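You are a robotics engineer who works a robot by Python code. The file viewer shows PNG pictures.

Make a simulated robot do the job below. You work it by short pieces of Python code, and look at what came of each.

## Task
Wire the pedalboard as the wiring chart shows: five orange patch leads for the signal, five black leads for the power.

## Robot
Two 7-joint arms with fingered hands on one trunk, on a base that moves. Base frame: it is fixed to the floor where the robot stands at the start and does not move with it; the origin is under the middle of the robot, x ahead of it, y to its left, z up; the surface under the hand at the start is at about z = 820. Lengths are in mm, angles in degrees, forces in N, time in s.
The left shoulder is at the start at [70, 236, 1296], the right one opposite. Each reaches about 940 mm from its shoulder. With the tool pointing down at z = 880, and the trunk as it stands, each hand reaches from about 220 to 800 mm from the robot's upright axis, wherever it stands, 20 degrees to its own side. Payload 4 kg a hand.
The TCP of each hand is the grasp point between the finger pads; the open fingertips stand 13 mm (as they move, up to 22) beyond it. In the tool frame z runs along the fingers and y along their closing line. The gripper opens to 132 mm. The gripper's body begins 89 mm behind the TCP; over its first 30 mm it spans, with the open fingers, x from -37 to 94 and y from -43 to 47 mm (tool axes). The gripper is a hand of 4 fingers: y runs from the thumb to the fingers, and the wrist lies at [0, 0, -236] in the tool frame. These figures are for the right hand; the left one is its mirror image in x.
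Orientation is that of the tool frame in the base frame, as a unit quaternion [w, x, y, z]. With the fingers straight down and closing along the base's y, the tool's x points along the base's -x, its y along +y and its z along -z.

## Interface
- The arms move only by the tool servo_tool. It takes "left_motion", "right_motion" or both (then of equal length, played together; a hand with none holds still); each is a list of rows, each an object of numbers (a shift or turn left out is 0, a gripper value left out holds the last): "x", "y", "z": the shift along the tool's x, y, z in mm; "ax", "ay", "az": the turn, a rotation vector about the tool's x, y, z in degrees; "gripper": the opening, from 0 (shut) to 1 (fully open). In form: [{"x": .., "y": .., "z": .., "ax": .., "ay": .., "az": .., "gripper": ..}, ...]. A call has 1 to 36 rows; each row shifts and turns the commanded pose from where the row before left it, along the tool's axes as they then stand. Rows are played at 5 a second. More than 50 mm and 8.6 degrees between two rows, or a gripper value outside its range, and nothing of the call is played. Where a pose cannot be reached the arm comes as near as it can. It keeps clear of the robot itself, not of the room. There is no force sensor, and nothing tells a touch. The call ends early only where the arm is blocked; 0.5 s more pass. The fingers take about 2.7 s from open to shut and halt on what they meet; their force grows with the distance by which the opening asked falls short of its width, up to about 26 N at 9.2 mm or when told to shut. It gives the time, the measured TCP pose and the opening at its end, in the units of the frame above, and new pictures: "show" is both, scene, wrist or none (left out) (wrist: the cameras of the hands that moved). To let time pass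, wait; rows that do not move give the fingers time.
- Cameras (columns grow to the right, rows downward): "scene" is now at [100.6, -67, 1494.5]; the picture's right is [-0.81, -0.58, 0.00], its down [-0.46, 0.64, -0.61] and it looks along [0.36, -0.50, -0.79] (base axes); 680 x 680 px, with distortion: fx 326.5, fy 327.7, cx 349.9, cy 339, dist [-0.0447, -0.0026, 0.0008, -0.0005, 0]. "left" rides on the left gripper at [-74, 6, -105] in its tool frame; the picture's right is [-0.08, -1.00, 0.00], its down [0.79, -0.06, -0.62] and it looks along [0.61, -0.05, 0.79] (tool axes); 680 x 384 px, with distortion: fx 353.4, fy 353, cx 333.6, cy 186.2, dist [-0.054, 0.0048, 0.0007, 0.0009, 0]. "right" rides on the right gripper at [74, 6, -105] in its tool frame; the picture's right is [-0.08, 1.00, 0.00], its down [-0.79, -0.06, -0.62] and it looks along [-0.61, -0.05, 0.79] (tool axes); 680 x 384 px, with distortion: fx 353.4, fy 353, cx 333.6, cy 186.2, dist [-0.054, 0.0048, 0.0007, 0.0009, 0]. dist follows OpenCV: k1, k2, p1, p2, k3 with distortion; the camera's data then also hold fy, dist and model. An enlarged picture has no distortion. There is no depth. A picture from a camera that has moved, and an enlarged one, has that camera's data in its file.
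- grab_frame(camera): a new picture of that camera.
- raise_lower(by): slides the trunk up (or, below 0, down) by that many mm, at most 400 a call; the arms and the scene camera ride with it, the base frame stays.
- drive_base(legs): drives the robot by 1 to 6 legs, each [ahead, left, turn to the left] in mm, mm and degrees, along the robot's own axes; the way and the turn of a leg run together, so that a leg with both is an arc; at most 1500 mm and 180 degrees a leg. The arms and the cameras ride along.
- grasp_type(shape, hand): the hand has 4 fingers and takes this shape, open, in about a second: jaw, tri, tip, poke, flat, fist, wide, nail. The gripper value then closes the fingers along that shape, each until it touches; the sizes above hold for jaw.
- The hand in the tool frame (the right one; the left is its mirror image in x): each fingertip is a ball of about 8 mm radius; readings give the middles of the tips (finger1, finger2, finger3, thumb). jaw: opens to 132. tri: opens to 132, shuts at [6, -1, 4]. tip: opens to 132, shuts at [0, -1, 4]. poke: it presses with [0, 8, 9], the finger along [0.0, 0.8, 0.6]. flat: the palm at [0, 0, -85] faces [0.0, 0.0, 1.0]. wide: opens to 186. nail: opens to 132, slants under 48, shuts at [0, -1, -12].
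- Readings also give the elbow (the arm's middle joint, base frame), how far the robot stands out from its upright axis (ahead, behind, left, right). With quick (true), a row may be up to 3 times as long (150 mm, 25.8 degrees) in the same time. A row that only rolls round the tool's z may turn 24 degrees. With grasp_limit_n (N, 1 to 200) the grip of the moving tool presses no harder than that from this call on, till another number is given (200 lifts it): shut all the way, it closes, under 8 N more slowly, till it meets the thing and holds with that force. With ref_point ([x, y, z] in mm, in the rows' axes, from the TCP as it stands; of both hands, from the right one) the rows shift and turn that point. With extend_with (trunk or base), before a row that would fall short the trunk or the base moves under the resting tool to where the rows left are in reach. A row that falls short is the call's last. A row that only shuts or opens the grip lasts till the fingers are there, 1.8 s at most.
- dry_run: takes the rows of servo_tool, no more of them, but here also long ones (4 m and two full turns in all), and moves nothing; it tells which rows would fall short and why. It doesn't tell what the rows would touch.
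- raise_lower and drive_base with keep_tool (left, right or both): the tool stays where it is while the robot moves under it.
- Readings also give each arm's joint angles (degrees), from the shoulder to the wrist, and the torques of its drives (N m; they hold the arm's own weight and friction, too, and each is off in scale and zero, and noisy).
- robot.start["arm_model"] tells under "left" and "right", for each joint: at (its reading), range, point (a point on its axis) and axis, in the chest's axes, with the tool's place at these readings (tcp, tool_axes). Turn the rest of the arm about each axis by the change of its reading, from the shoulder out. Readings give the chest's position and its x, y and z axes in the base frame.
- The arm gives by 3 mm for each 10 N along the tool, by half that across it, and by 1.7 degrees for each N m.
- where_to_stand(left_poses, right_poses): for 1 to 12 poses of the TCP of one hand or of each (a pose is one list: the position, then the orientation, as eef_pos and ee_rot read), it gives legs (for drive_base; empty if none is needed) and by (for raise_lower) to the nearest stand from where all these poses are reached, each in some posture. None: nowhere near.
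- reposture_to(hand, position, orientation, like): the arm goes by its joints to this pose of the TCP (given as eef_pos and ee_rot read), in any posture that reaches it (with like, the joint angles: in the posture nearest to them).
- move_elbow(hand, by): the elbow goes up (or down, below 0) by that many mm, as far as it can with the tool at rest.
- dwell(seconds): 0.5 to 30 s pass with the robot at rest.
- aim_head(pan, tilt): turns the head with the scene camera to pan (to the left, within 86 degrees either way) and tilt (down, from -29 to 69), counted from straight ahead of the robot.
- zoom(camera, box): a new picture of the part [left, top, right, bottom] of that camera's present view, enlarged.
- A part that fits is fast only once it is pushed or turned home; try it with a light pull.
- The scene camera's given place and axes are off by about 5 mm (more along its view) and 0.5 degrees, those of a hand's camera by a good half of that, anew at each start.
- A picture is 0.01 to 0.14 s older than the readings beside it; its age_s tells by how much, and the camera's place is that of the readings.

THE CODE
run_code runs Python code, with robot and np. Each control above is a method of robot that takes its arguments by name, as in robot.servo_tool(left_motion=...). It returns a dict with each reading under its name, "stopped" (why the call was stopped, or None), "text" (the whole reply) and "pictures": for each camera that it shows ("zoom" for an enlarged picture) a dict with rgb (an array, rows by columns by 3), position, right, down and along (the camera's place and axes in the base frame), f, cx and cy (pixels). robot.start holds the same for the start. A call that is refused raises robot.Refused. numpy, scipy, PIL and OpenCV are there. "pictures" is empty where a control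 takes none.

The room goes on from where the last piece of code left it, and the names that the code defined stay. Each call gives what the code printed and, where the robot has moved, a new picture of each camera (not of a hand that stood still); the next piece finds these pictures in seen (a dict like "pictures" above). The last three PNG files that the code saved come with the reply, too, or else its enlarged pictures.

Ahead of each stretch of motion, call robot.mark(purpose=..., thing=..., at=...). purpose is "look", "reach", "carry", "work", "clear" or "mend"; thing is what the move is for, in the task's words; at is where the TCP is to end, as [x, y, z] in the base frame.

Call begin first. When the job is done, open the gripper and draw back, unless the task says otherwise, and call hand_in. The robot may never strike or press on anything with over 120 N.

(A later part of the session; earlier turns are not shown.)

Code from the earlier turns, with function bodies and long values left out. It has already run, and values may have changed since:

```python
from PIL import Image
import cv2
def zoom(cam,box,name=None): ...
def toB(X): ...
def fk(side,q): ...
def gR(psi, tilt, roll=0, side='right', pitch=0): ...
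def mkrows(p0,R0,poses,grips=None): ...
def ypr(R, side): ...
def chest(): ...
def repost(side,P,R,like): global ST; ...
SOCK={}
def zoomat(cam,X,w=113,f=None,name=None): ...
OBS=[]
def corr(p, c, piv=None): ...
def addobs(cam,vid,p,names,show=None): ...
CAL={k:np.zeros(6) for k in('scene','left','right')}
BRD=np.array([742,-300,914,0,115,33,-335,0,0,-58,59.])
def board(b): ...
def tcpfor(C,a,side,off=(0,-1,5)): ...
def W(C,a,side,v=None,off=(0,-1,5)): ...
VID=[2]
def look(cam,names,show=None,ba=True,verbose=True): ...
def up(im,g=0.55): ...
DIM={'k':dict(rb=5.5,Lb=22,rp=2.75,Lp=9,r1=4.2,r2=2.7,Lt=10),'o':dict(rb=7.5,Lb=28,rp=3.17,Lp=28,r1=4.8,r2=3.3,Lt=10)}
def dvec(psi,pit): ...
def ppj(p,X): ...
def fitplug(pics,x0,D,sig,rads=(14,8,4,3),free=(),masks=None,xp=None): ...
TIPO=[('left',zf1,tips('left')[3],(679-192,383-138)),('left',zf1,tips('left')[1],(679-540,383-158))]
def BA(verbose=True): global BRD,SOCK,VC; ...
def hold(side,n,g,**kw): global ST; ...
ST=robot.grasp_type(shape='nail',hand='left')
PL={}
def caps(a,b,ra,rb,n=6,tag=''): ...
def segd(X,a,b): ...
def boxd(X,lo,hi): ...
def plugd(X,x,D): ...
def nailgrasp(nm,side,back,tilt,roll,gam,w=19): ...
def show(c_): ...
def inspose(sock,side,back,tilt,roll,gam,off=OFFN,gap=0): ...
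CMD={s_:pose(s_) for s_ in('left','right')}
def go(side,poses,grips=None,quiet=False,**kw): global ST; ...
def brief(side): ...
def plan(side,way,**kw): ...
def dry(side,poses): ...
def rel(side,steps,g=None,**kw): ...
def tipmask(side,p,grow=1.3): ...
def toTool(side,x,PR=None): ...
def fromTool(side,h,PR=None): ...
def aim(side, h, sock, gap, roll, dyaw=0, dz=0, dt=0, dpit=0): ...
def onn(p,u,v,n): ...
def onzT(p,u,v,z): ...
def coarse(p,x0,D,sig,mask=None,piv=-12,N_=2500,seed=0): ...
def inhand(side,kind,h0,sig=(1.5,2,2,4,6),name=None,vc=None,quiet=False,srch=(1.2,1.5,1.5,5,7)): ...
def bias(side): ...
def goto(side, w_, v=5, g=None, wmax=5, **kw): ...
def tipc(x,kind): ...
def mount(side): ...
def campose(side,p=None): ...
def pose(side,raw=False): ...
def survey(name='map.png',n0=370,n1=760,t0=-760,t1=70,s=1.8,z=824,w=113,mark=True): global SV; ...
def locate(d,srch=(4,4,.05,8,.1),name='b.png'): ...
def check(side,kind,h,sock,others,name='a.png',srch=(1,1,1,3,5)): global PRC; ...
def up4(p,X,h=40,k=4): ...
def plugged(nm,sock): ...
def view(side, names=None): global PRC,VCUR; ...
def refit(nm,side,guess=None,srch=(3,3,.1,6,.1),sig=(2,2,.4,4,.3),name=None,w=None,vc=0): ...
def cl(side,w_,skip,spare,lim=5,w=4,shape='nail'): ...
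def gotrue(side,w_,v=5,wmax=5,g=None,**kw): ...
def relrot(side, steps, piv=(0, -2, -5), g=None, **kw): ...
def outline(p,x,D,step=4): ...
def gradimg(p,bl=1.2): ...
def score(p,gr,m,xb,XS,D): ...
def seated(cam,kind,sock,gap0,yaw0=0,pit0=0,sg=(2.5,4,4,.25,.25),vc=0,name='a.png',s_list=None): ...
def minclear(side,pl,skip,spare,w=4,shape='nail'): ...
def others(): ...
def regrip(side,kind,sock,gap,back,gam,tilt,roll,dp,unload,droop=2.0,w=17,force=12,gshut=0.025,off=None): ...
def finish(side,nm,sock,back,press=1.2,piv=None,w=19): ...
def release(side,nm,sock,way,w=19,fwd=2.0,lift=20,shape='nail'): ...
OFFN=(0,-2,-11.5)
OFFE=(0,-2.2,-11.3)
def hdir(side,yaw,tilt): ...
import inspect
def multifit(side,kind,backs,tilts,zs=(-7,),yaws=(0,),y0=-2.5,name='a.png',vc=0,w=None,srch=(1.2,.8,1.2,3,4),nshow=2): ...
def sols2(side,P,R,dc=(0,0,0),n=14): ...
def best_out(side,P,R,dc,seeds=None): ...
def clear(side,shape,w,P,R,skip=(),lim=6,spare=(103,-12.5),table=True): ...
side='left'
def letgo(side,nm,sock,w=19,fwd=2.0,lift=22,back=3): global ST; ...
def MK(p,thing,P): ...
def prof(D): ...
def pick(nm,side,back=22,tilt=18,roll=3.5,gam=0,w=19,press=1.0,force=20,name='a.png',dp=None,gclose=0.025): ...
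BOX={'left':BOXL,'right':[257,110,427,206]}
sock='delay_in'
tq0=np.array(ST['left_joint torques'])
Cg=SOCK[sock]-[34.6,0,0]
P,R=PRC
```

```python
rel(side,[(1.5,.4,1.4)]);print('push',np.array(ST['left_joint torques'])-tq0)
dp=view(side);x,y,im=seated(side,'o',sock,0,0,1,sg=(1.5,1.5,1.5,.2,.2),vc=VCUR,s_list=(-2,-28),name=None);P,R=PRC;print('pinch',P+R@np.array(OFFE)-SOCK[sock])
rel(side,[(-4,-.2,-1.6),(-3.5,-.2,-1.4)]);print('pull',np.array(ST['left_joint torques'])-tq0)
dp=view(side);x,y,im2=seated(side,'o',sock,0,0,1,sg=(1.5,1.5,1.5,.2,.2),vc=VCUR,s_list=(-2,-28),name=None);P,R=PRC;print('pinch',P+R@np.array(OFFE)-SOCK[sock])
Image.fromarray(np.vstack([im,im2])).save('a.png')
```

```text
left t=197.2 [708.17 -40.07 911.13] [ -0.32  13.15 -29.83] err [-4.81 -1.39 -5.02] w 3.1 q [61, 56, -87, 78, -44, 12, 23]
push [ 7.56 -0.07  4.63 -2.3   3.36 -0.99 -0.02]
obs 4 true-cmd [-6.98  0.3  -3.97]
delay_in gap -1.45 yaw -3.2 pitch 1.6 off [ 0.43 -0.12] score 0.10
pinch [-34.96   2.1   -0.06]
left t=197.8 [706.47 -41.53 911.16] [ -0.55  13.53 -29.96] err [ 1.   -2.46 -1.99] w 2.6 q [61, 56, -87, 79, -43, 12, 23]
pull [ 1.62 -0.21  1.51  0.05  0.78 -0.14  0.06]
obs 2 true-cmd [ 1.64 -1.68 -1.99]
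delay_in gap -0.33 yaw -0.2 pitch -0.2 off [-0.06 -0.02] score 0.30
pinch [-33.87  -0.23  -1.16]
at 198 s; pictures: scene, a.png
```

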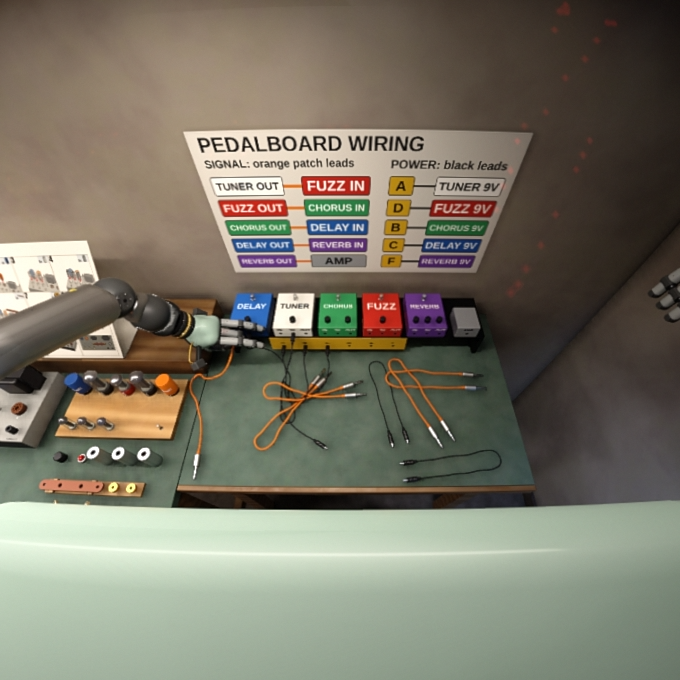

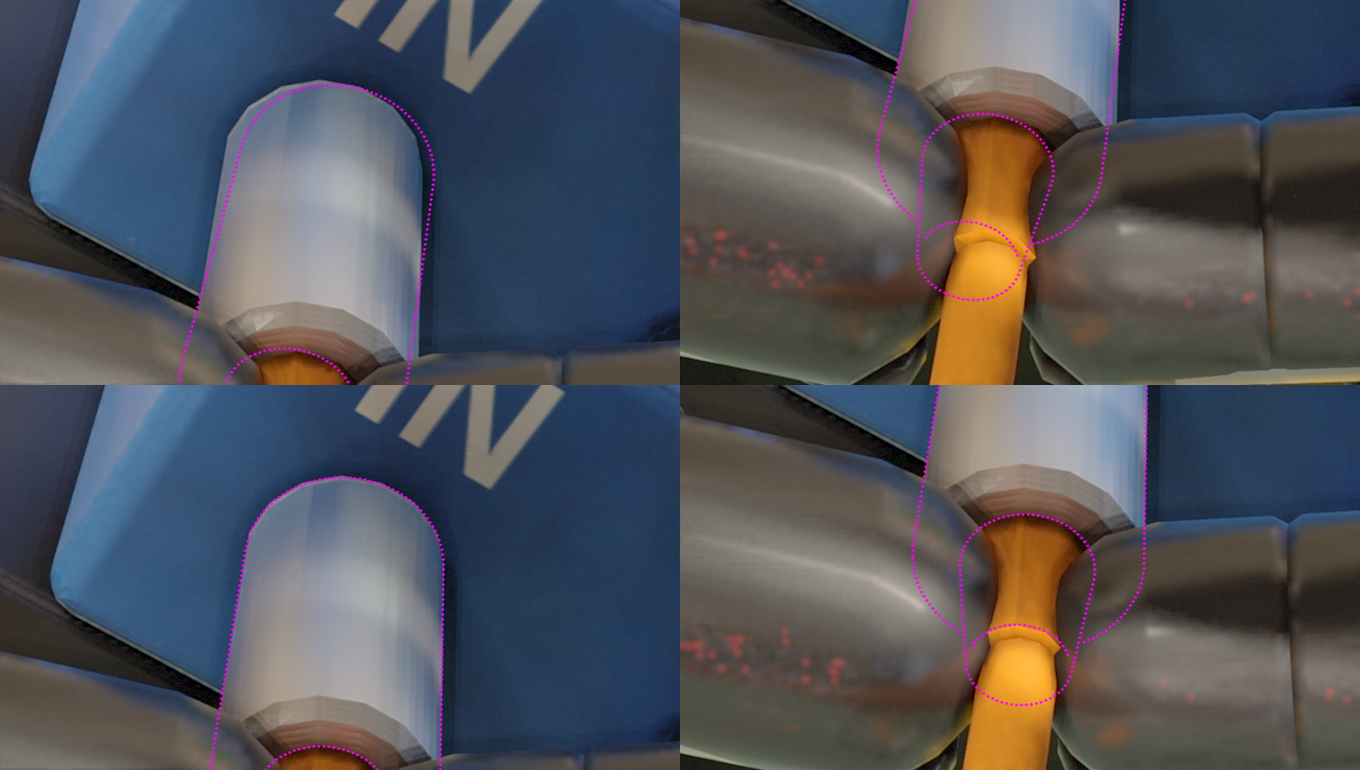

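```python
bad=VID[0]-1;OBS[:]=[o for o in OBS if o[1]!=bad];VC.pop(('left',bad),None)
plugged('o1b','delay_in');P,R=CMD[side];P1=P+[1.5,0,0];P2=P1-R[:,2]*24-[4,0,0];park=np.array([470,20,1090.])
MK('clear','plug in DELAY IN',park)
pl=plan(side,[(P2,*ypr(R,side),10),([610,-5,1000],0,12,-22,40),(park,0,5,-5,45)],start=(P1,R))
print(len(pl),minclear(side,pl,['o1b'],(103,-12),18))
rows=mkrows(P,R,[(P1,R)],[10/132])+[dict(gripper=18/132)]+mkrows(P1,R,pl)
print(robot.dry_run(left_motion=rows)['text'].split('\n')[0])
ST=robot.servo_tool(left_motion=rows);CMD[side]=pl[-1];print(ST['stopped']);brief(side)
seated('scene','o','delay_in',0,vc=VC[('scene',2)],name='b.png',s_list=(-10,))
print({k:v for k,v in ST.items() if k not in('pictures','text')})
```

```text
11 [13.5, 21.4, 29.6, 30, 30, 30, 30, 30, 30, 30, 30]
every row is in reach
None
left t=201.8 [ 471.65   19.26 1087.99] [ 0.09  5.   -4.84] err [ 1.65 -0.74 -2.01] w 18.8 q [78, 85, -78, 138, -84, -2, 53]
delay_in gap 0.12 yaw -2.5 pitch 2.0 off [0.03 0.24] score 0.90
{'stopped': None, 'clock': 201.8, 'left_eef_pos': [441.0, -164.5, 1089.1], 'left_ee_rot': [0.05, 0.979, -0.195, 0.034], 'left_gripper_width': 18.8, 'left_shape': 'nail', 'left_fingertips': [[-23.6, 102.4, -12.2], [0.2, 17.3, -10.8], [22.9, 103.1, -11.8], [0.3, -18.6, -11.8]], 'left_joint angles': [77.8, 85.1, -77.6, 138.0, -84.0, -1.6, 53.1], 'left_joint torques': [7.11, 2.82, 6.14, -0.22, 0.42, -0.04, -0.02], 'left_elbow': [329.1, 136.1, 1397.3], 'right_eef_pos': [159.1, -1000.3, 1273.3], 'right_ee_rot': [-0.001, 0.199, 0.98, 0.001], 'right_gripper_width': 132.0, 'right_shape': 'jaw', 'right_fingertips': [[23.4, 73.5, 5.5], [0.0, 73.7, 5.3], [-23.0, 73.7, 4.5], [0.2, -75.1, 3.8]], 'right_joint angles': [-6.4, 125.8, 3.7, 100.1, -78.9, 34.3, 16.8], 'right_joint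 torques': [11.3, 13.59, 6.97, -4.57, -0.07, -0.06, -0.03], 'right_elbow': [-105.9, -870.3, 1602.2], "left joints allow a turn about the tool's z of": [220.0, -120.0], 'trunk travel left (down, up)': [-885.0, 55.0], 'robot x, y, heading': [-18.8, -345.8, -22.9], 'stands out': [468.0, 288.0, 650.0, 620.0], 'chest position': [-15.9, -348.2, 1402.9], 'chest axes': [[0.921, -0.3897, -0.0021], [0.3897, 0.921, 0.0002], [0.0018, -0.001, 1.0]], 'head pan, tilt': [-0.1, 55.0]}
at 202 s; pictures: scene, left, b.png
```

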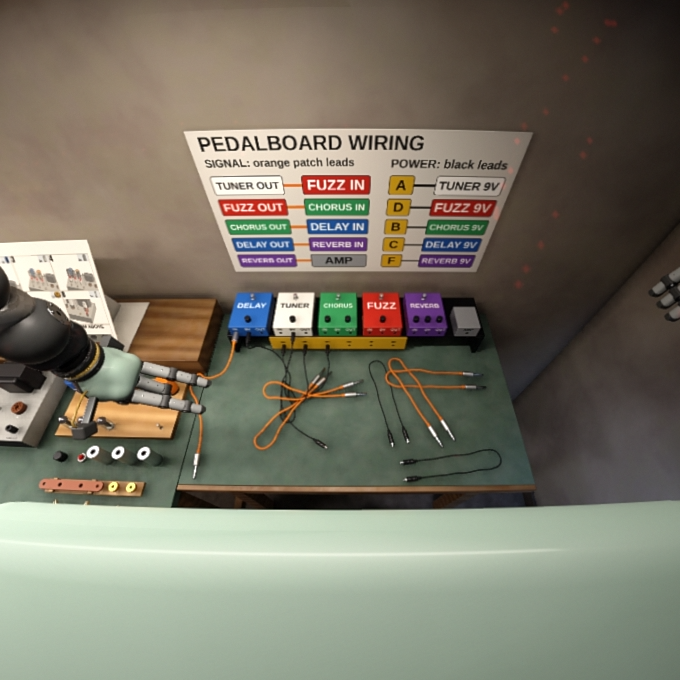

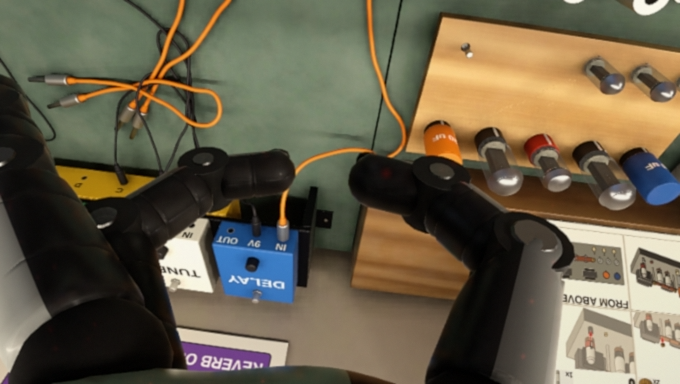

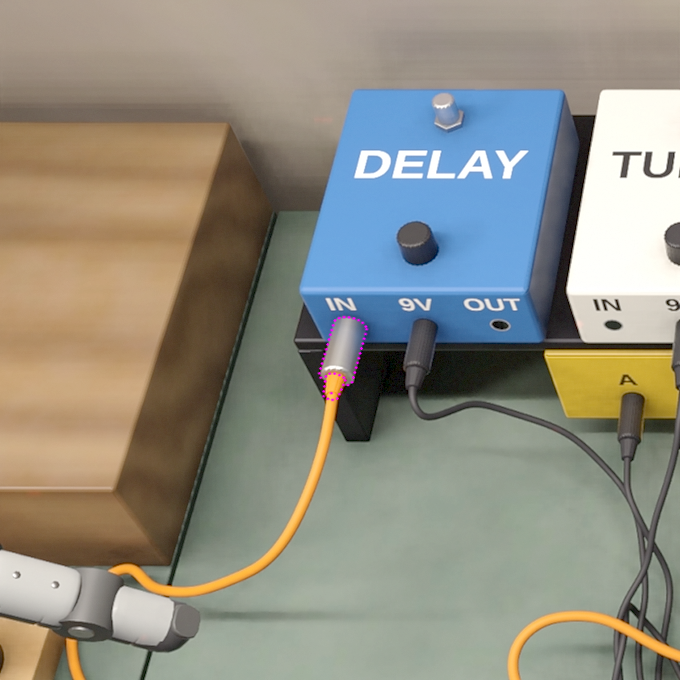

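```python
survey('map.png',370,760,-760,130,1.6)
C,a,P,R=nailgrasp('k4a','right',21,16,6,0)
MK('reach','black lead for socket D',P)
ST=robot.drive_base(legs=[[0,260,0]]);print(ST['stopped'],ST['robot x, y, heading'],chest()[0])
for s in('left','right'):CMD[s]=pose(s);brief(s)
v=look('scene',others(),verbose=True);print(v,VC[('scene',v)],VC[('scene',2)],BRD)
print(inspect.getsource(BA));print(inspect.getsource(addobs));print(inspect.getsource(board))
```

```text
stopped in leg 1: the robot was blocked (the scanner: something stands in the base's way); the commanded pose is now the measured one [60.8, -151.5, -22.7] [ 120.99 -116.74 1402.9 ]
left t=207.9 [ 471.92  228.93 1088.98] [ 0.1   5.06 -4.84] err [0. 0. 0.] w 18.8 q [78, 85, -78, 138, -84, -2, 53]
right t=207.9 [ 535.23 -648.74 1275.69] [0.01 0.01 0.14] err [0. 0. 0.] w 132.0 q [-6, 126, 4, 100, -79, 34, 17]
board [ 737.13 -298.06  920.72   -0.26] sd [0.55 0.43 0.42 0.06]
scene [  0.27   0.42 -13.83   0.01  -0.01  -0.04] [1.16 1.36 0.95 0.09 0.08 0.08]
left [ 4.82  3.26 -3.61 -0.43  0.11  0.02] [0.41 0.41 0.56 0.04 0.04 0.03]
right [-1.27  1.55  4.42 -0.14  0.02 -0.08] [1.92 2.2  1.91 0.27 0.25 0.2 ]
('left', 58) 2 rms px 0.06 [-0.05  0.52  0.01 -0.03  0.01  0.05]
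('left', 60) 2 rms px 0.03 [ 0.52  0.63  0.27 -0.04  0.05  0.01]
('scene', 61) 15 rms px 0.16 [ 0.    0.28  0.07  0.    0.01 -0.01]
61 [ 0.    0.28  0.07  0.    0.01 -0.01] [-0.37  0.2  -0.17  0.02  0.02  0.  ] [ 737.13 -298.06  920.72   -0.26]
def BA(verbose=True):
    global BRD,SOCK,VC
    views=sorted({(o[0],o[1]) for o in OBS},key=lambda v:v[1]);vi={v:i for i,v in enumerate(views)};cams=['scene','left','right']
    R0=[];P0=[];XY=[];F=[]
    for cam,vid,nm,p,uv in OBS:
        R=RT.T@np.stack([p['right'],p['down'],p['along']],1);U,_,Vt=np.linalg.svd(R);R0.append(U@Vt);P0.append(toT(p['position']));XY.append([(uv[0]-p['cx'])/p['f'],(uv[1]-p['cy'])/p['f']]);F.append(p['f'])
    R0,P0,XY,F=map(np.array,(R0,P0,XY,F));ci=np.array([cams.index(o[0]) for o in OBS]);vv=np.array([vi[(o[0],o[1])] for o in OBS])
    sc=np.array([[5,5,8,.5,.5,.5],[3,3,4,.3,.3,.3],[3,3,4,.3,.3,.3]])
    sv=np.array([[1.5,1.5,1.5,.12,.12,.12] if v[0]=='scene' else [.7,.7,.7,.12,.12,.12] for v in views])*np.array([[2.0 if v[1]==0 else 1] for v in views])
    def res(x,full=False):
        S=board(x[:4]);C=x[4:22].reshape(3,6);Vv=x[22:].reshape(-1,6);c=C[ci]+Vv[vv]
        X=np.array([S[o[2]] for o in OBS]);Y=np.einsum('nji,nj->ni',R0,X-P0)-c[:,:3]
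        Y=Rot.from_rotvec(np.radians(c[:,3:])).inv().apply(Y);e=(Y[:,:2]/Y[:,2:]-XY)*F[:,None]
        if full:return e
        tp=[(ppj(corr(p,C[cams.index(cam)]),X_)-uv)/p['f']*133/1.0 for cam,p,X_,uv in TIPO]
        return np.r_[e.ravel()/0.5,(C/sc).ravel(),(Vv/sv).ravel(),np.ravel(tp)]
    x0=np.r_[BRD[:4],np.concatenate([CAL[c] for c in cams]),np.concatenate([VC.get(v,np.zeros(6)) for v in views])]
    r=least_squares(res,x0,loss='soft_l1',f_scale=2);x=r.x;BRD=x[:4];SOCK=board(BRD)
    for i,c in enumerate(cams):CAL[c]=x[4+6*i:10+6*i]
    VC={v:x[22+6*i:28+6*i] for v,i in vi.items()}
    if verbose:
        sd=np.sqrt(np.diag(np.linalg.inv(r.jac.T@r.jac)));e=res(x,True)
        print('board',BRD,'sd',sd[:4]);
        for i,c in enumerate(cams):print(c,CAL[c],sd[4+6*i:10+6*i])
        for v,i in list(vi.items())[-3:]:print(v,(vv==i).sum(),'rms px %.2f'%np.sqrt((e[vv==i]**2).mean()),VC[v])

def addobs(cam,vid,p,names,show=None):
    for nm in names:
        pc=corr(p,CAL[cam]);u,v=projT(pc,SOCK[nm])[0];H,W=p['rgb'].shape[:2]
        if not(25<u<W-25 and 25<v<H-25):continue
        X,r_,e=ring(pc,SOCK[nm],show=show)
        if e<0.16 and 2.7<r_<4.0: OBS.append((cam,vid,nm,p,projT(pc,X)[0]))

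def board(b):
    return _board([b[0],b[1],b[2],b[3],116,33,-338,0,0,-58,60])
at 208 s; pictures: scene, right, left, map.png
```

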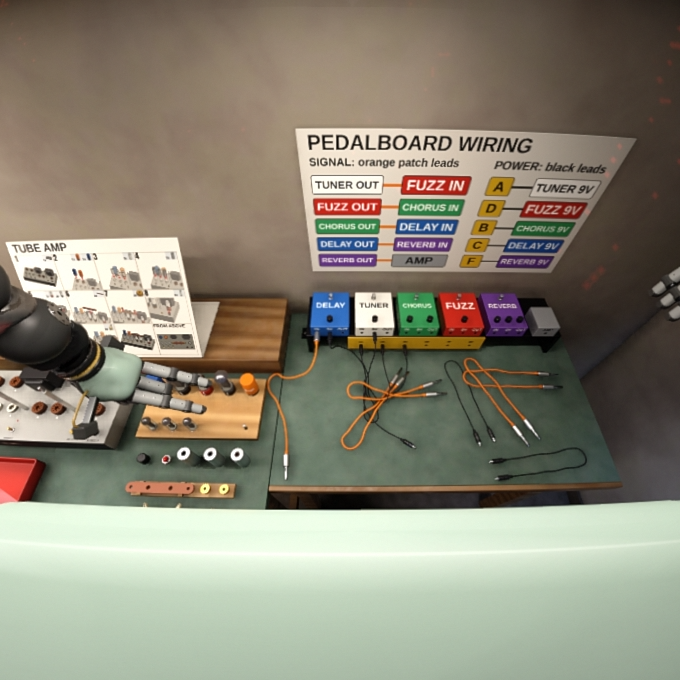

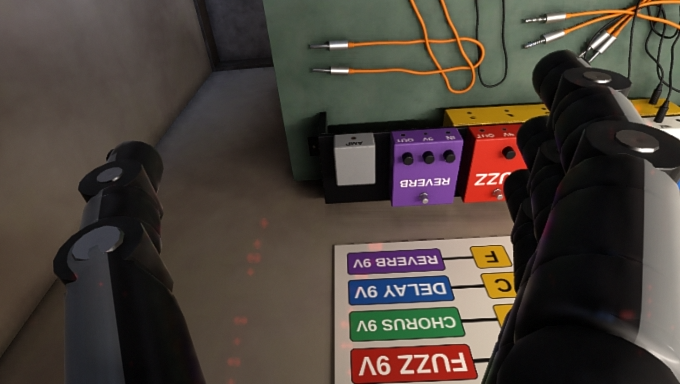

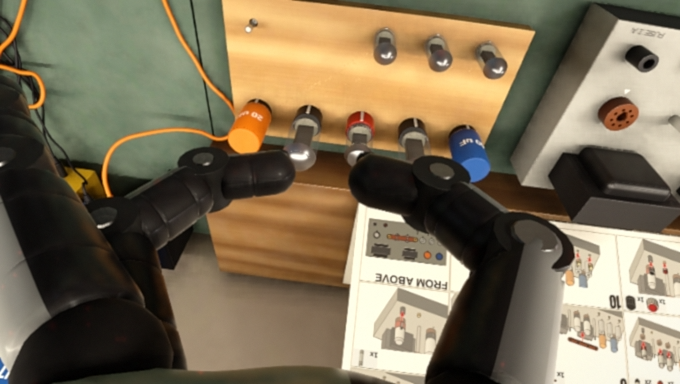

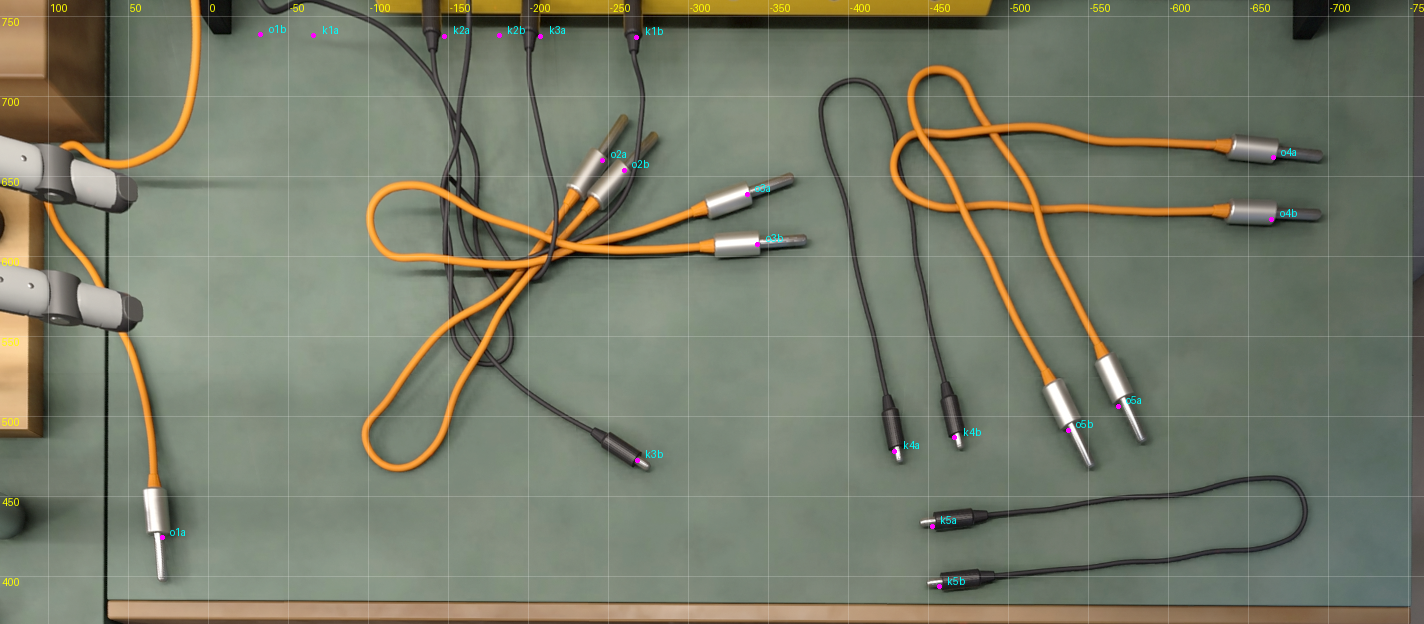

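```python
print([(c,np.round(X_,1),np.round(uv,1)) for c,p,X_,uv in TIPO])
v=look('right',others(),verbose=False);print(sum(o[1]==v for o in OBS),CAL['right'])
locate({'k4a':None,'k4b':None,'k5a':None,'k5b':None,'o5a':(511,-570,-154),'o5b':(495,-538,-154),'o4a':(664,-665,-96),'o4b':(626,-664,-92),'o1a':(427,32,-178)})
for rl in (3.5,5,6.5):
    for gm in (0,15,25):
        C,a,P,R=nailgrasp('k4a','right',22,15,rl,gm,20);m,q=best_out('right',P,R,(0,0,0));print(rl,gm,np.round(C,1),show(clear('right','nail',20,P,R,['k4a'],4)),round(m),np.round(q).astype(int).tolist())
```

```text
[('left', array([ 630. , -108.2,  850.5]), array([487, 245])), ('left', array([ 650.1, -149.8,  851.8]), array([139, 225]))]
9 [-0.61  3.79  6.9   0.06 -0.14 -0.11]
k4a [ 480.08 -430.09  825.52 -168.55   -0.03] (69, 0.46) 0.79
k4b [ 488.31 -467.62  825.51 -166.22    0.  ] (69, 0.38) 0.79
k5a [ 434.26 -453.44  825.56   95.67    0.  ] (69, 0.97) 0.70
k5b [ 395.74 -457.78  825.52   98.17    0.1 ] (73, 1.07) 0.72
o5a [ 510.8  -571.39  827.04 -153.65   -0.02] (106, 0.75) 0.74
o5b [ 494.9  -538.92  826.97 -152.38    0.04] (107, 0.85) 0.74
o4a [ 664.35 -665.48  827.02  -96.     -0.08] (91, 0.4) 0.82
o4b [ 626.13 -664.15  826.98  -92.1    -0.08] (92, 0.07) 0.83
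o1a [ 425.91   29.41  827.04 -174.42    0.06] (107, 0.85) 0.66
3.5 0 [ 501.6 -425.7  830.2] {'fdist/k4b': -1.4, 'fmid/k4b': -1.4, 'front/o5b': 2.0, 'ftip/mat': 3.2, 'rear/mat': 3.8} 21 [77, 40, -126, 91, -59, -4, -139]
3.5 15 [ 501.6 -425.7  830.2] {'fmid/k4b': 0.6, 'fdist/k4b': 1.0, 'ftip/mat': 3.2, 'rear/mat': 3.8} 17 [79, 37, -130, 93, -58, -7, -149]
3.5 25 [ 501.6 -425.7  830.2] {'fdist/k4b': 2.9, 'fmid/k4b': 2.9, 'ftip/mat': 3.2, 'rear/mat': 3.8} 14 [80, 36, -133, 95, -57, -9, -156]
5 0 [ 501.6 -425.7  830.6] {'fdist/k4b': -0.1, 'fmid/k4b': 0.1} 21 [77, 39, -126, 92, -60, -5, -138]
5 15 [ 501.6 -425.7  830.6] {'fmid/k4b': 2.1, 'fdist/k4b': 2.4} 17 [79, 37, -130, 94, -59, -8, -148]
5 25 [ 501.6 -425.7  830.6] {} 14 [80, 35, -133, 95, -58, -11, -155]
6.5 0 [ 501.6 -425.7  831.1] {'fdist/k4b': 1.3, 'fmid/k4b': 1.5} 21 [77, 38, -126, 92, -61, -6, -136]
6.5 15 [ 501.6 -425.7  831.1] {'fmid/k4b': 3.6, 'fdist/k4b': 3.8} 16 [79, 36, -131, 94, -60, -10, -146]
6.5 25 [ 501.6 -425.7  831.1] {} 14 [80, 35, -133, 96, -58, -12, -153]
at 208 s; pictures: b.png
```

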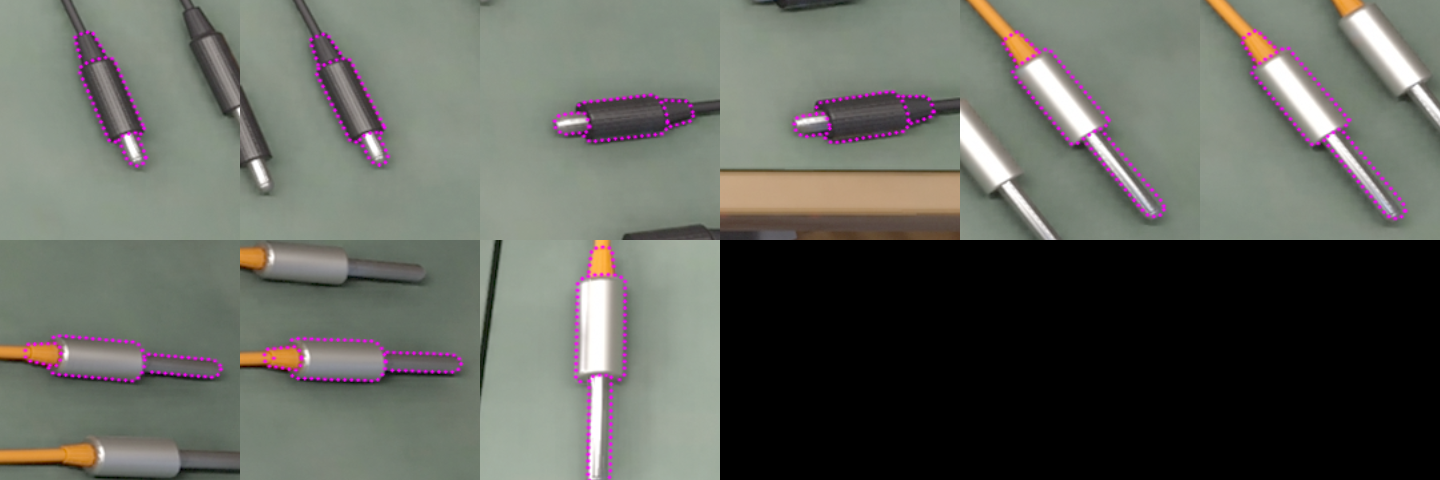

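```python
side='right';C,a,P,R=nailgrasp('k4a',side,22,15,3.5,25,21);a=(a[0]+360,a[1],a[2]);print(a)
way=[([560,-520,1080],70,10,5,40),([525,-445,930],170,14,4,35),W(C+[0,0,40],a,side,20,OFFN)]
pl=plan(side,way);print(len(pl));r=robot.dry_run(right_motion=mkrows(*CMD[side],pl));print(r['text']);print({k:v for k,v in r.items() if k not in('text','pictures')})
```

```text
(np.float64(216.4528992714471), 15, 3.5)
29
right hand would fall short: row 22, 23, 24, 25, 26, 27, 28, 29 (row 22: joint 1, 2 at its end (1 is at the shoulder); short by 11.0 mm and 6.0 degrees; another posture of the arm reaches the last pose; with extend_with the robot looks for a place from which the rows are in reach)
right fingertips at the last pose, as now bent (base frame): [[332.0, -658.0, 852.0], [310.0, -663.0, 858.0], [289.0, -668.0, 864.0], [276.0, -519.0, 850.0]]
{'stopped': None, 'right hand would fall short': 'row 22, 23, 24, 25, 26, 27, 28, 29 (row 22: joint 1, 2 at its end (1 is at the shoulder); short by 11.0 mm and 6.0 degrees; another posture of the arm reaches the last pose; with extend_with the robot looks for a place from which the rows are in reach)', 'right fingertips at the last pose, as now bent (base frame)': [[332.0, -658.0, 852.0], [310.0, -663.0, 858.0], [289.0, -668.0, 864.0], [276.0, -519.0, 850.0]]}
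at 208 s; pictures: scene
```

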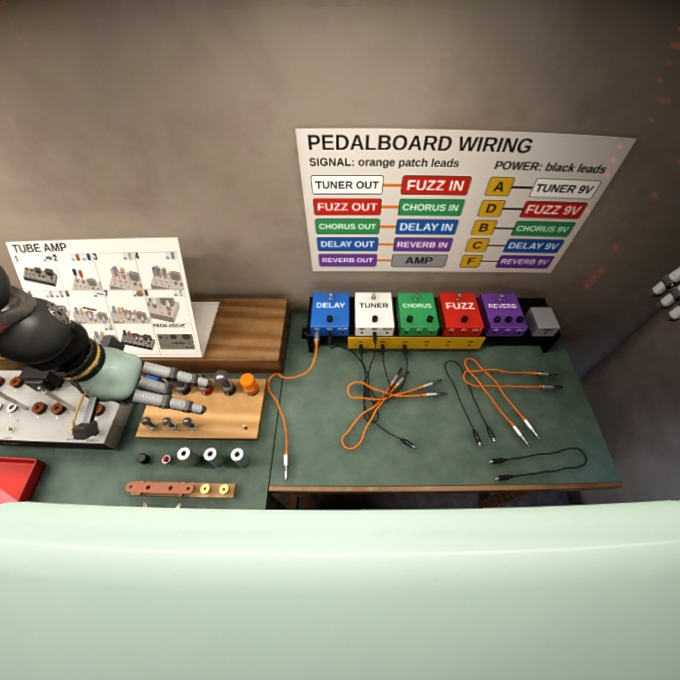

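```python
Ph,Rh=tcpfor(C+[0,0,105],a,side,OFFN),gR(*a,side);m,qt=best_out(side,Ph,Rh,(0,0,0));print(m,qt)
c,Rc=chest();q0=np.array(ST['right_joint angles'])
print([np.round(Rc@fk(side,q0+(qt-q0)*u)[0]+c).tolist() for u in np.linspace(0,1,7)])
MK('reach','black lead for socket D',P)
ST=robot.grasp_type(shape='nail',hand='right')
repost(side,Ph,Rh,qt);CMD[side]=pose(side)
pl=plan(side,[W(C+[0,0,38],a,side,20,OFFN)],psi0=a[0]);print(dry(side,pl));go(side,pl,[21/132]*len(pl))
print(ST['right_fingertips'],ST['right_gripper_width'])
```

```text
12.596118796650714 [  89.84   44.44 -125.19  109.38  -71.4    -7.49 -152.04]
[[533.0, -648.0, 1276.0], [476.0, -681.0, 1179.0], [453.0, -635.0, 1070.0], [454.0, -544.0, 987.0], [461.0, -454.0, 940.0], [471.0, -409.0, 919.0], [501.0, -430.0, 924.0]]
right t=213.6 [ 500.04 -429.21  925.86] [-143.41   15.26    3.65] err [ -35.19  219.53 -349.83] w 132.0 q [90, 45, -124, 110, -73, -8, -151]
every row is in reach
right t=215.1 [ 501.75 -430.1   856.81] [-143.51   14.88    3.46] err [ 0.92 -0.46 -0.42] w 68.9 q [81, 42, -126, 101, -65, -12, -156]
[[23.0, 103.1, -11.8], [-0.1, 33.3, -6.9], [-22.5, 103.2, -12.7], [0.1, -49.2, 3.3]] 68.9
at 215 s; pictures: scene, right
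```

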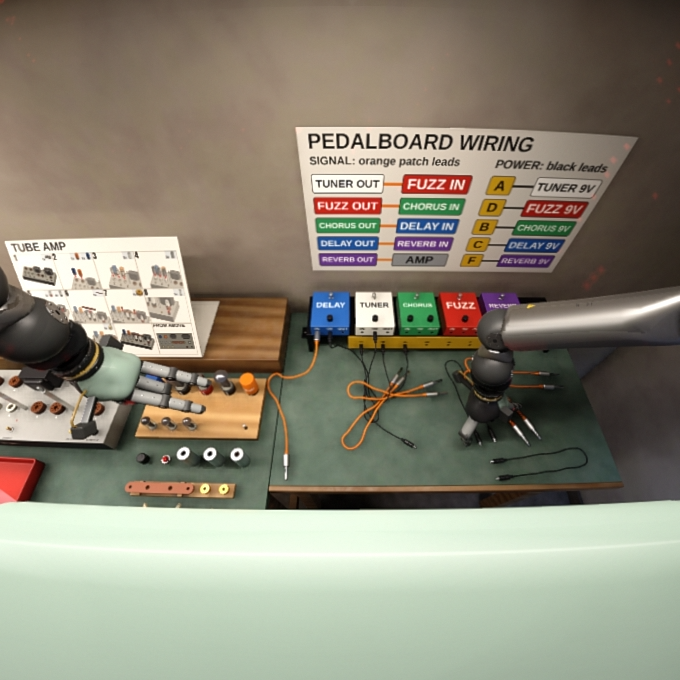

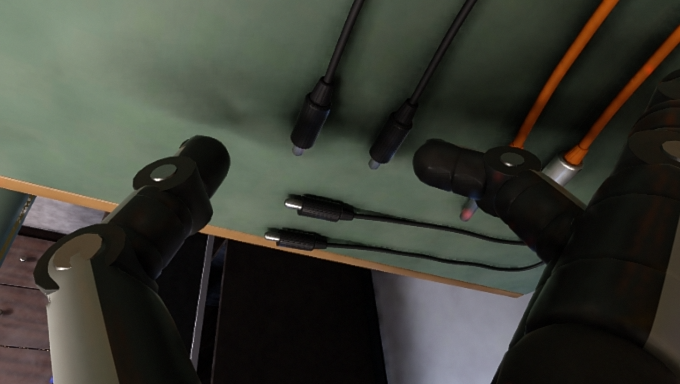

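```python
hold(side,1,21/132);print(ST['right_fingertips'])
p=zoom(side,[235,110,435,223]);pc=corr(p,CAL[side]);P,R=pose(side)
im=up(p['rgb'],.5)[::-1,::-1].copy()
for i,r_ in((1,7.6),(3,8.8)):
    X=P+R@np.array(ST['right_fingertips'][i]);uv=ppj(pc,X);dist=(toB(X)-pc['position'])@pc['along'];print(uv,r_*pc['f']/dist)
    cv2.circle(im,(int(uv[0]*16),int(uv[1]*16)),int(r_*pc['f']/dist*16),(255,0,255),1,cv2.LINE_AA,4)
# the same for the left hand, as a reference
pl_=zoom('left',[235,110,435,223]);pcl=corr(pl_,CAL['left']);Pl,Rl=pose('left');iml=up(pl_['rgb'],.5)[::-1,::-1].copy()
for i,r_ in((1,7.6),(3,8.8)):
    X=Pl+Rl@np.array(ST['left_fingertips'][i]);uv=ppj(pcl,X);dist=(toB(X)-pcl['position'])@pcl['along'];print(uv)
    cv2.circle(iml,(int(uv[0]*16),int(uv[1]*16)),int(r_*pcl['f']/dist*16),(255,0,255),1,cv2.LINE_AA,4)
Image.fromarray(np.hstack([im,iml])).save('a.png')
```

```text
right t=216.7 [ 501.85 -430.15  857.02] [-143.51   14.83    3.46] err [ 1.02 -0.51 -0.21] w 22.0 q [81, 42, -126, 101, -65, -12, -156]
[[23.0, 103.1, -11.8], [-0.4, 18.2, -10.9], [-22.5, 103.2, -12.7], [-0.3, -22.2, -12.0]]
[536.14 218.79] 80.77348983294952
[110.19 250.65] 92.60521640175607
[119.97 215.62]
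[466.54 243.56]
at 217 s; pictures: scene, right, a.png
```

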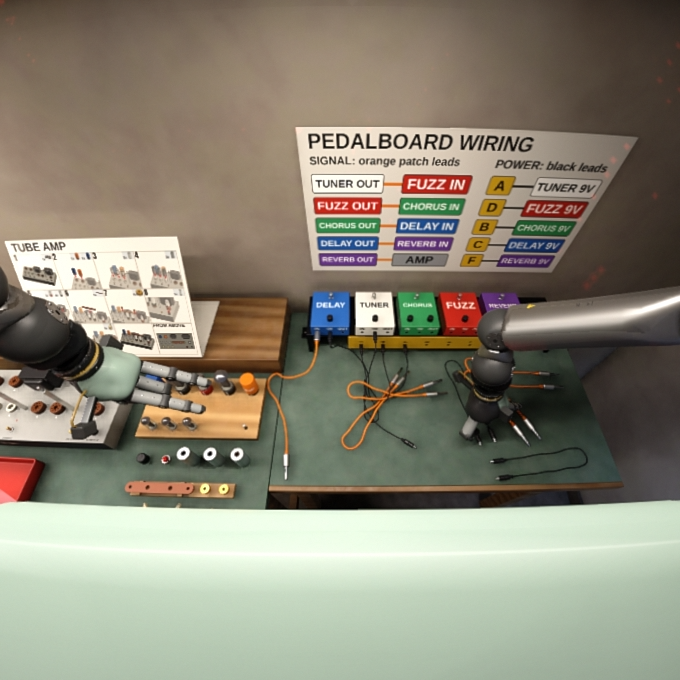

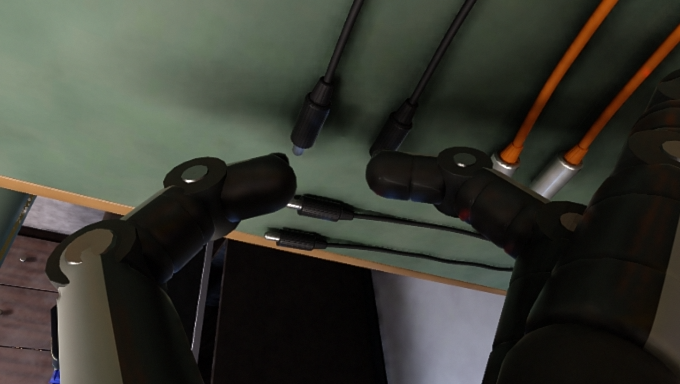

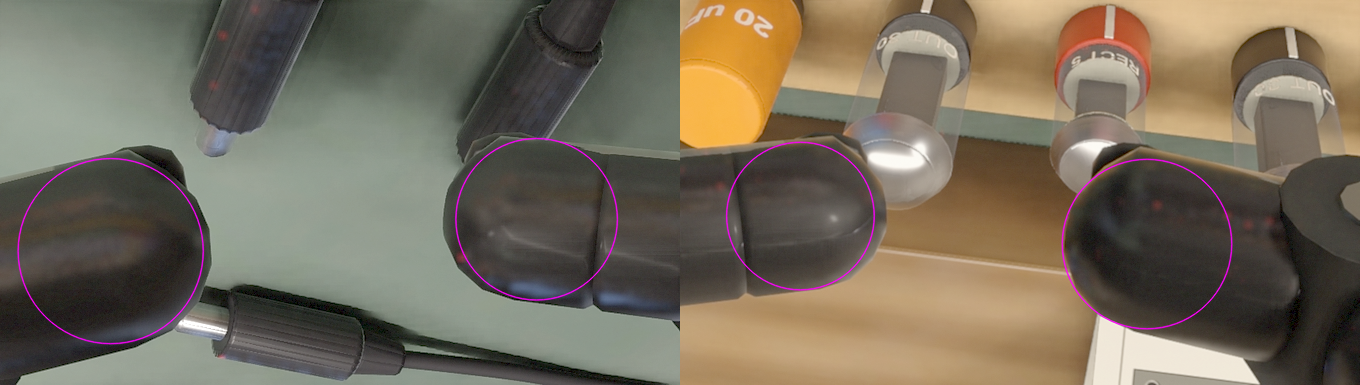

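```python
for i,uv in ((1,(537,219)),(3,(118,249))): TIPO.append(('right',p,P+R@np.array(ST['right_fingertips'][i]),np.array(uv)))
BA(False);print(CAL['right']);BOX['right']=[245,122,415,218]
x,im=refit('k4a',side,name='a.png');xb,_=refit('k4b',side)
```

```text
[-0.87  3.83  6.82  0.06 -0.14 -0.11]
k4a [ 476.44 -431.02  825.51 -168.68    0.09] moved [-3.63 -0.93 -0.   -0.13  0.12] (236, 0.5) 0.56
k4b [ 484.77 -468.67  825.36 -166.29   -0.08] moved [-3.54 -1.05 -0.16 -0.07 -0.08] (190, 0.36) 0.44
at 217 s; pictures: a.png
```

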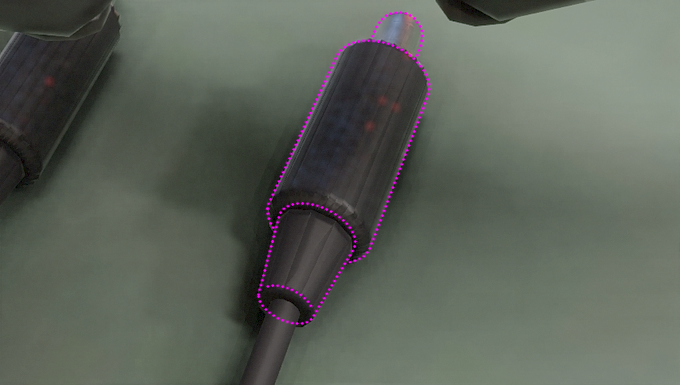

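```python
f=corr(robot.grab_frame(camera=side)['pictures'][side],CAL[side])
for nm,x_ in (('k4a',x),('o5a',PL['o5a']+[-3,-1,0,0,0]),('k5a',PL['k5a']+[-3,-1,0,0,0])):
    D=DIM[nm[0]];d=dvec(x_[3],0);ps=[corr(zoomat(side,x_[:3]-12*d,113,f),CAL[side])];m=tipmask(side,ps[0])
    if nm!='k4a':x_,top=coarse(ps[0],x_,D,(3,3,.1,3,.1),m)
    x1,_,q=fitplug(ps,x_,D,[5,5,5,3,.02],(6,4,3,2),masks=[lambda u:m[int(u[1]),int(u[0])]>0]);print(nm,x1,q,x1-PL[nm])
```

```text
k4a [ 476.37 -431.02  825.37 -168.97    0.09] (277, 0.48) [-3.7  -0.93 -0.15 -0.42  0.12]
o5a [ 505.89 -573.32  826.08 -155.47    0.01] (306, 0.06) [-4.91 -1.93 -0.96 -1.81  0.03]
k5a [ 431.35 -454.04  825.72   96.47   -0.02] (256, 0.51) [-2.91 -0.6   0.16  0.8  -0.02]
at 217 s; pictures: 1446_zoom.png, 1447_zoom.png, 1448_zoom.png
```

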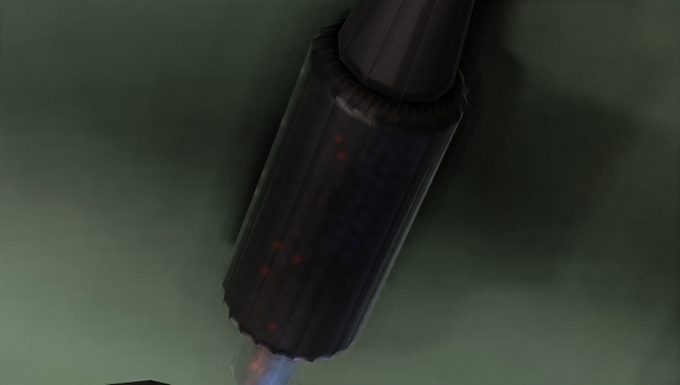

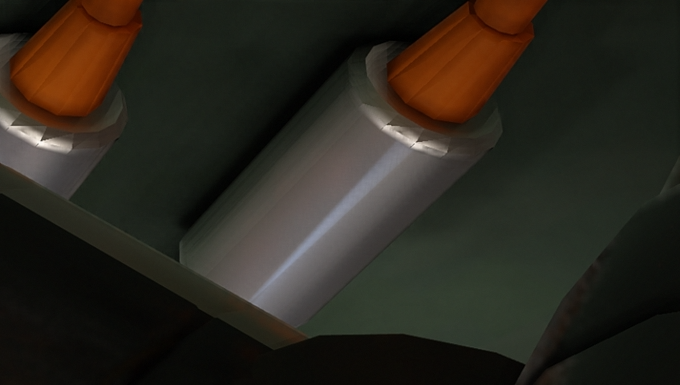

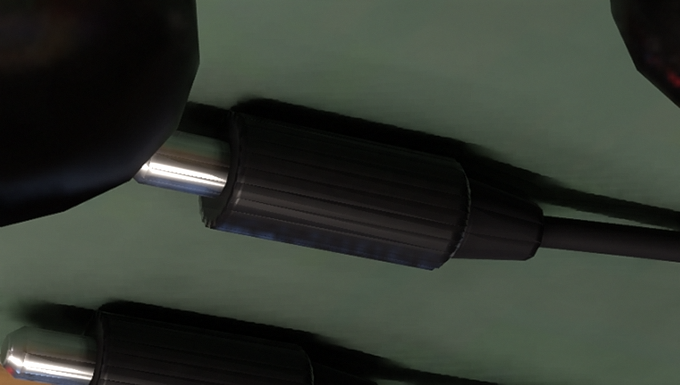

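```python
PL['k4a']=x;PL['k4b']=xb
h=pick('k4a',side,back=22,tilt=15,roll=3.5,gam=25,w=21,press=1.0,force=18)
```

```text
right t=218.3 [ 495.8  -427.63  819.48] [-143.97   14.92    3.46] err [-0.38  2.48  1.14] w 22.0 q [76, 39, -126, 96, -62, -13, -158]
right t=220.0 [ 498.18 -429.67  819.04] [-143.94   14.78    4.36] err [1.99 0.44 0.71] w 6.4 q [77, 39, -126, 96, -62, -14, -157]
right t=221.9 [ 496.98 -427.69  835.68] [-143.84   14.97    3.44] err [ 0.79  2.42 -0.66] w 4.0 q [78, 40, -126, 99, -64, -12, -156]
0.412 back 20.4 axis at pinch [-2.72 -5.61] yaw/tilt -2.5 11.1
0.407 back 20.7 axis at pinch [-2.75 -5.35] yaw/tilt -2.4 11.0
0.407 back 20.6 axis at pinch [-2.77 -5.45] yaw/tilt -2.6 11.0
0.407 back 21.5 axis at pinch [-2.79 -4.36] yaw/tilt -2.4 10.2
0.393 back 20.9 axis at pinch [-2.76 -4.99] yaw/tilt -2.7 10.8
in hand [-20.63  -3.68  -0.9 ] yaw/tilt -2.5 10.4 world [ 478.69 -436.04  841.64 -146.63    4.4 ] (238, 0.48) score 0.39
at 222 s; pictures: scene, right, a.png
```

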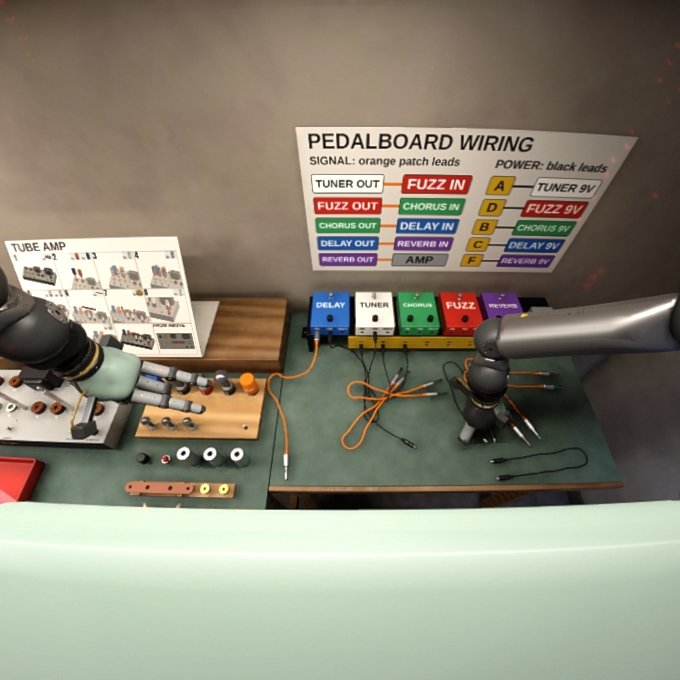

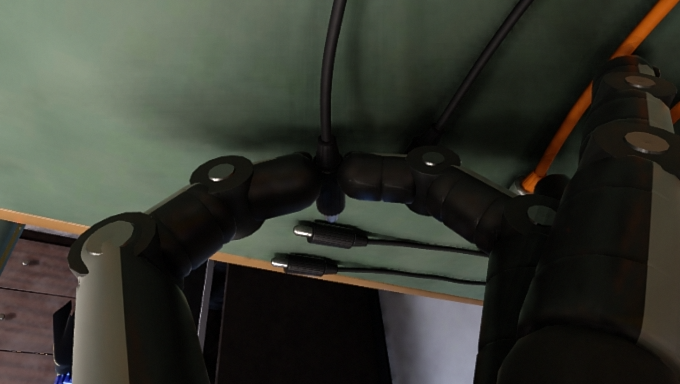

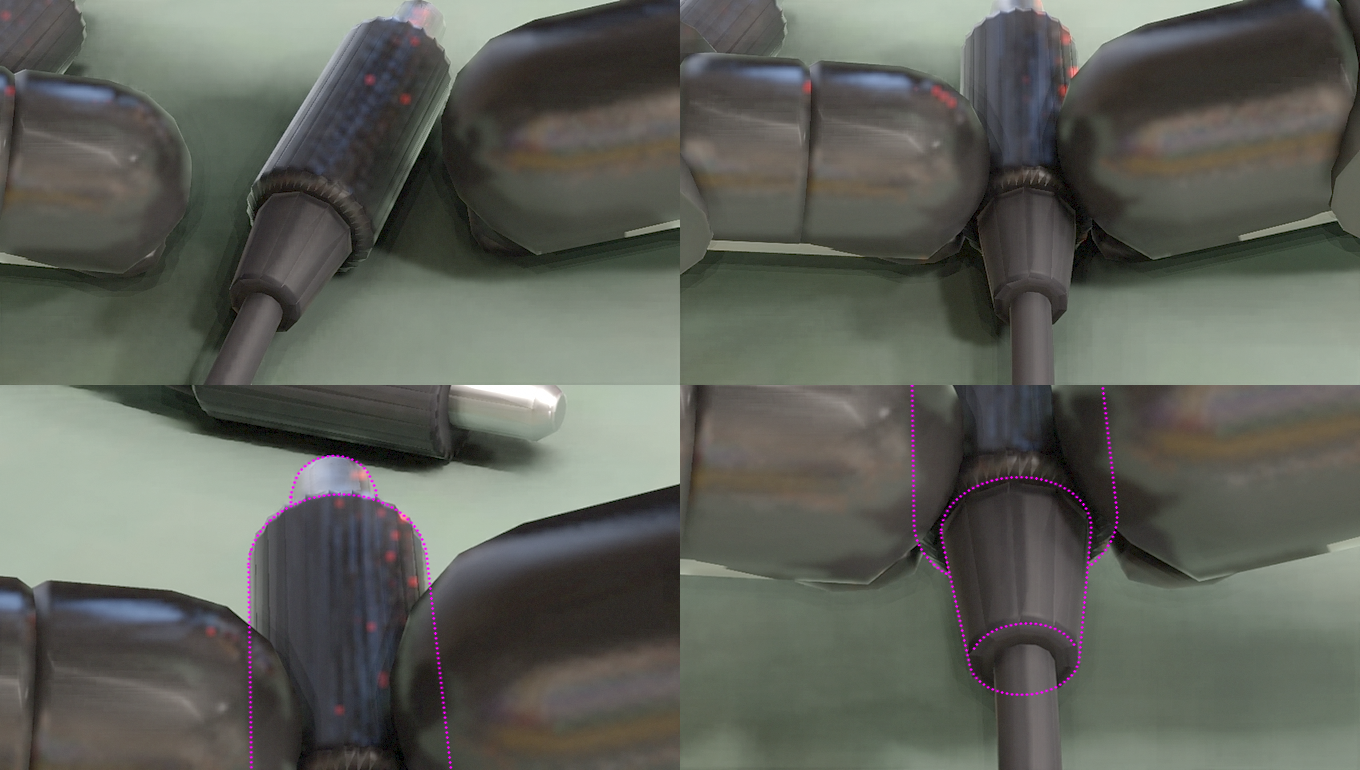

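```python
sock='D';w1=aim(side,h,sock,21,8,dyaw=4);print(w1)
print(cl(side,aim(side,h,sock,5.5,8,dyaw=4),['k4a'],(81,1),lim=10))
pl=plan(side,[([512,-412,880],195,14,4,22),([570,-365,900],105,13,6,30),([650,-338,872],22,11,8,30),(w1[0],*w1[1:],15)],psi0=216)
print(len(pl),dry(side,pl),minclear(side,pl,['k4a'],(81,1)))
MK('carry','black lead to socket D',aim(side,h,sock,0,8)[0])
go(side,pl)
h,x=check(side,'k',h,sock,others(),srch=(.7,.5,.7,2,3));print(CAL['right'])
```

```text
(array([ 695.47, -325.91,  858.57]), np.float64(6.258185384081343), np.float64(10.767765387154157), 8)
{'front/supply': 4.6, 'palm/pedals': 6.4, 'front/plate': 6.5, 'front/pedals': 7.0}
29 every row is in reach [16.5, 30, 30, 30, 30, 30, 30, 30, 30, 30, 30, 30, 30, 30, 30, 30, 30, 30, 30, 30, 30, 30, 30, 30, 30, 30, 24.2, 13.5, 11.1]
right t=228.2 [ 695.28 -325.21  860.74] [ 5.89 11.07  8.41] err [-0.19  0.69  2.17] w 3.6 q [60, 40, -87, 80, -55, -17, 26]
h [-21.4   -3.06  -0.69] yaw/tilt -0.9 6.5 | tip [-11.59   2.75   2.03] front [-20.73   2.01   1.33] yaw,pitch 4.7 4.4 obs 3 true-cmd [-0.3   1.34  1.28]
[-0.78  3.56  7.44  0.07 -0.13 -0.15]
at 228 s; pictures: scene, right, a.png
```

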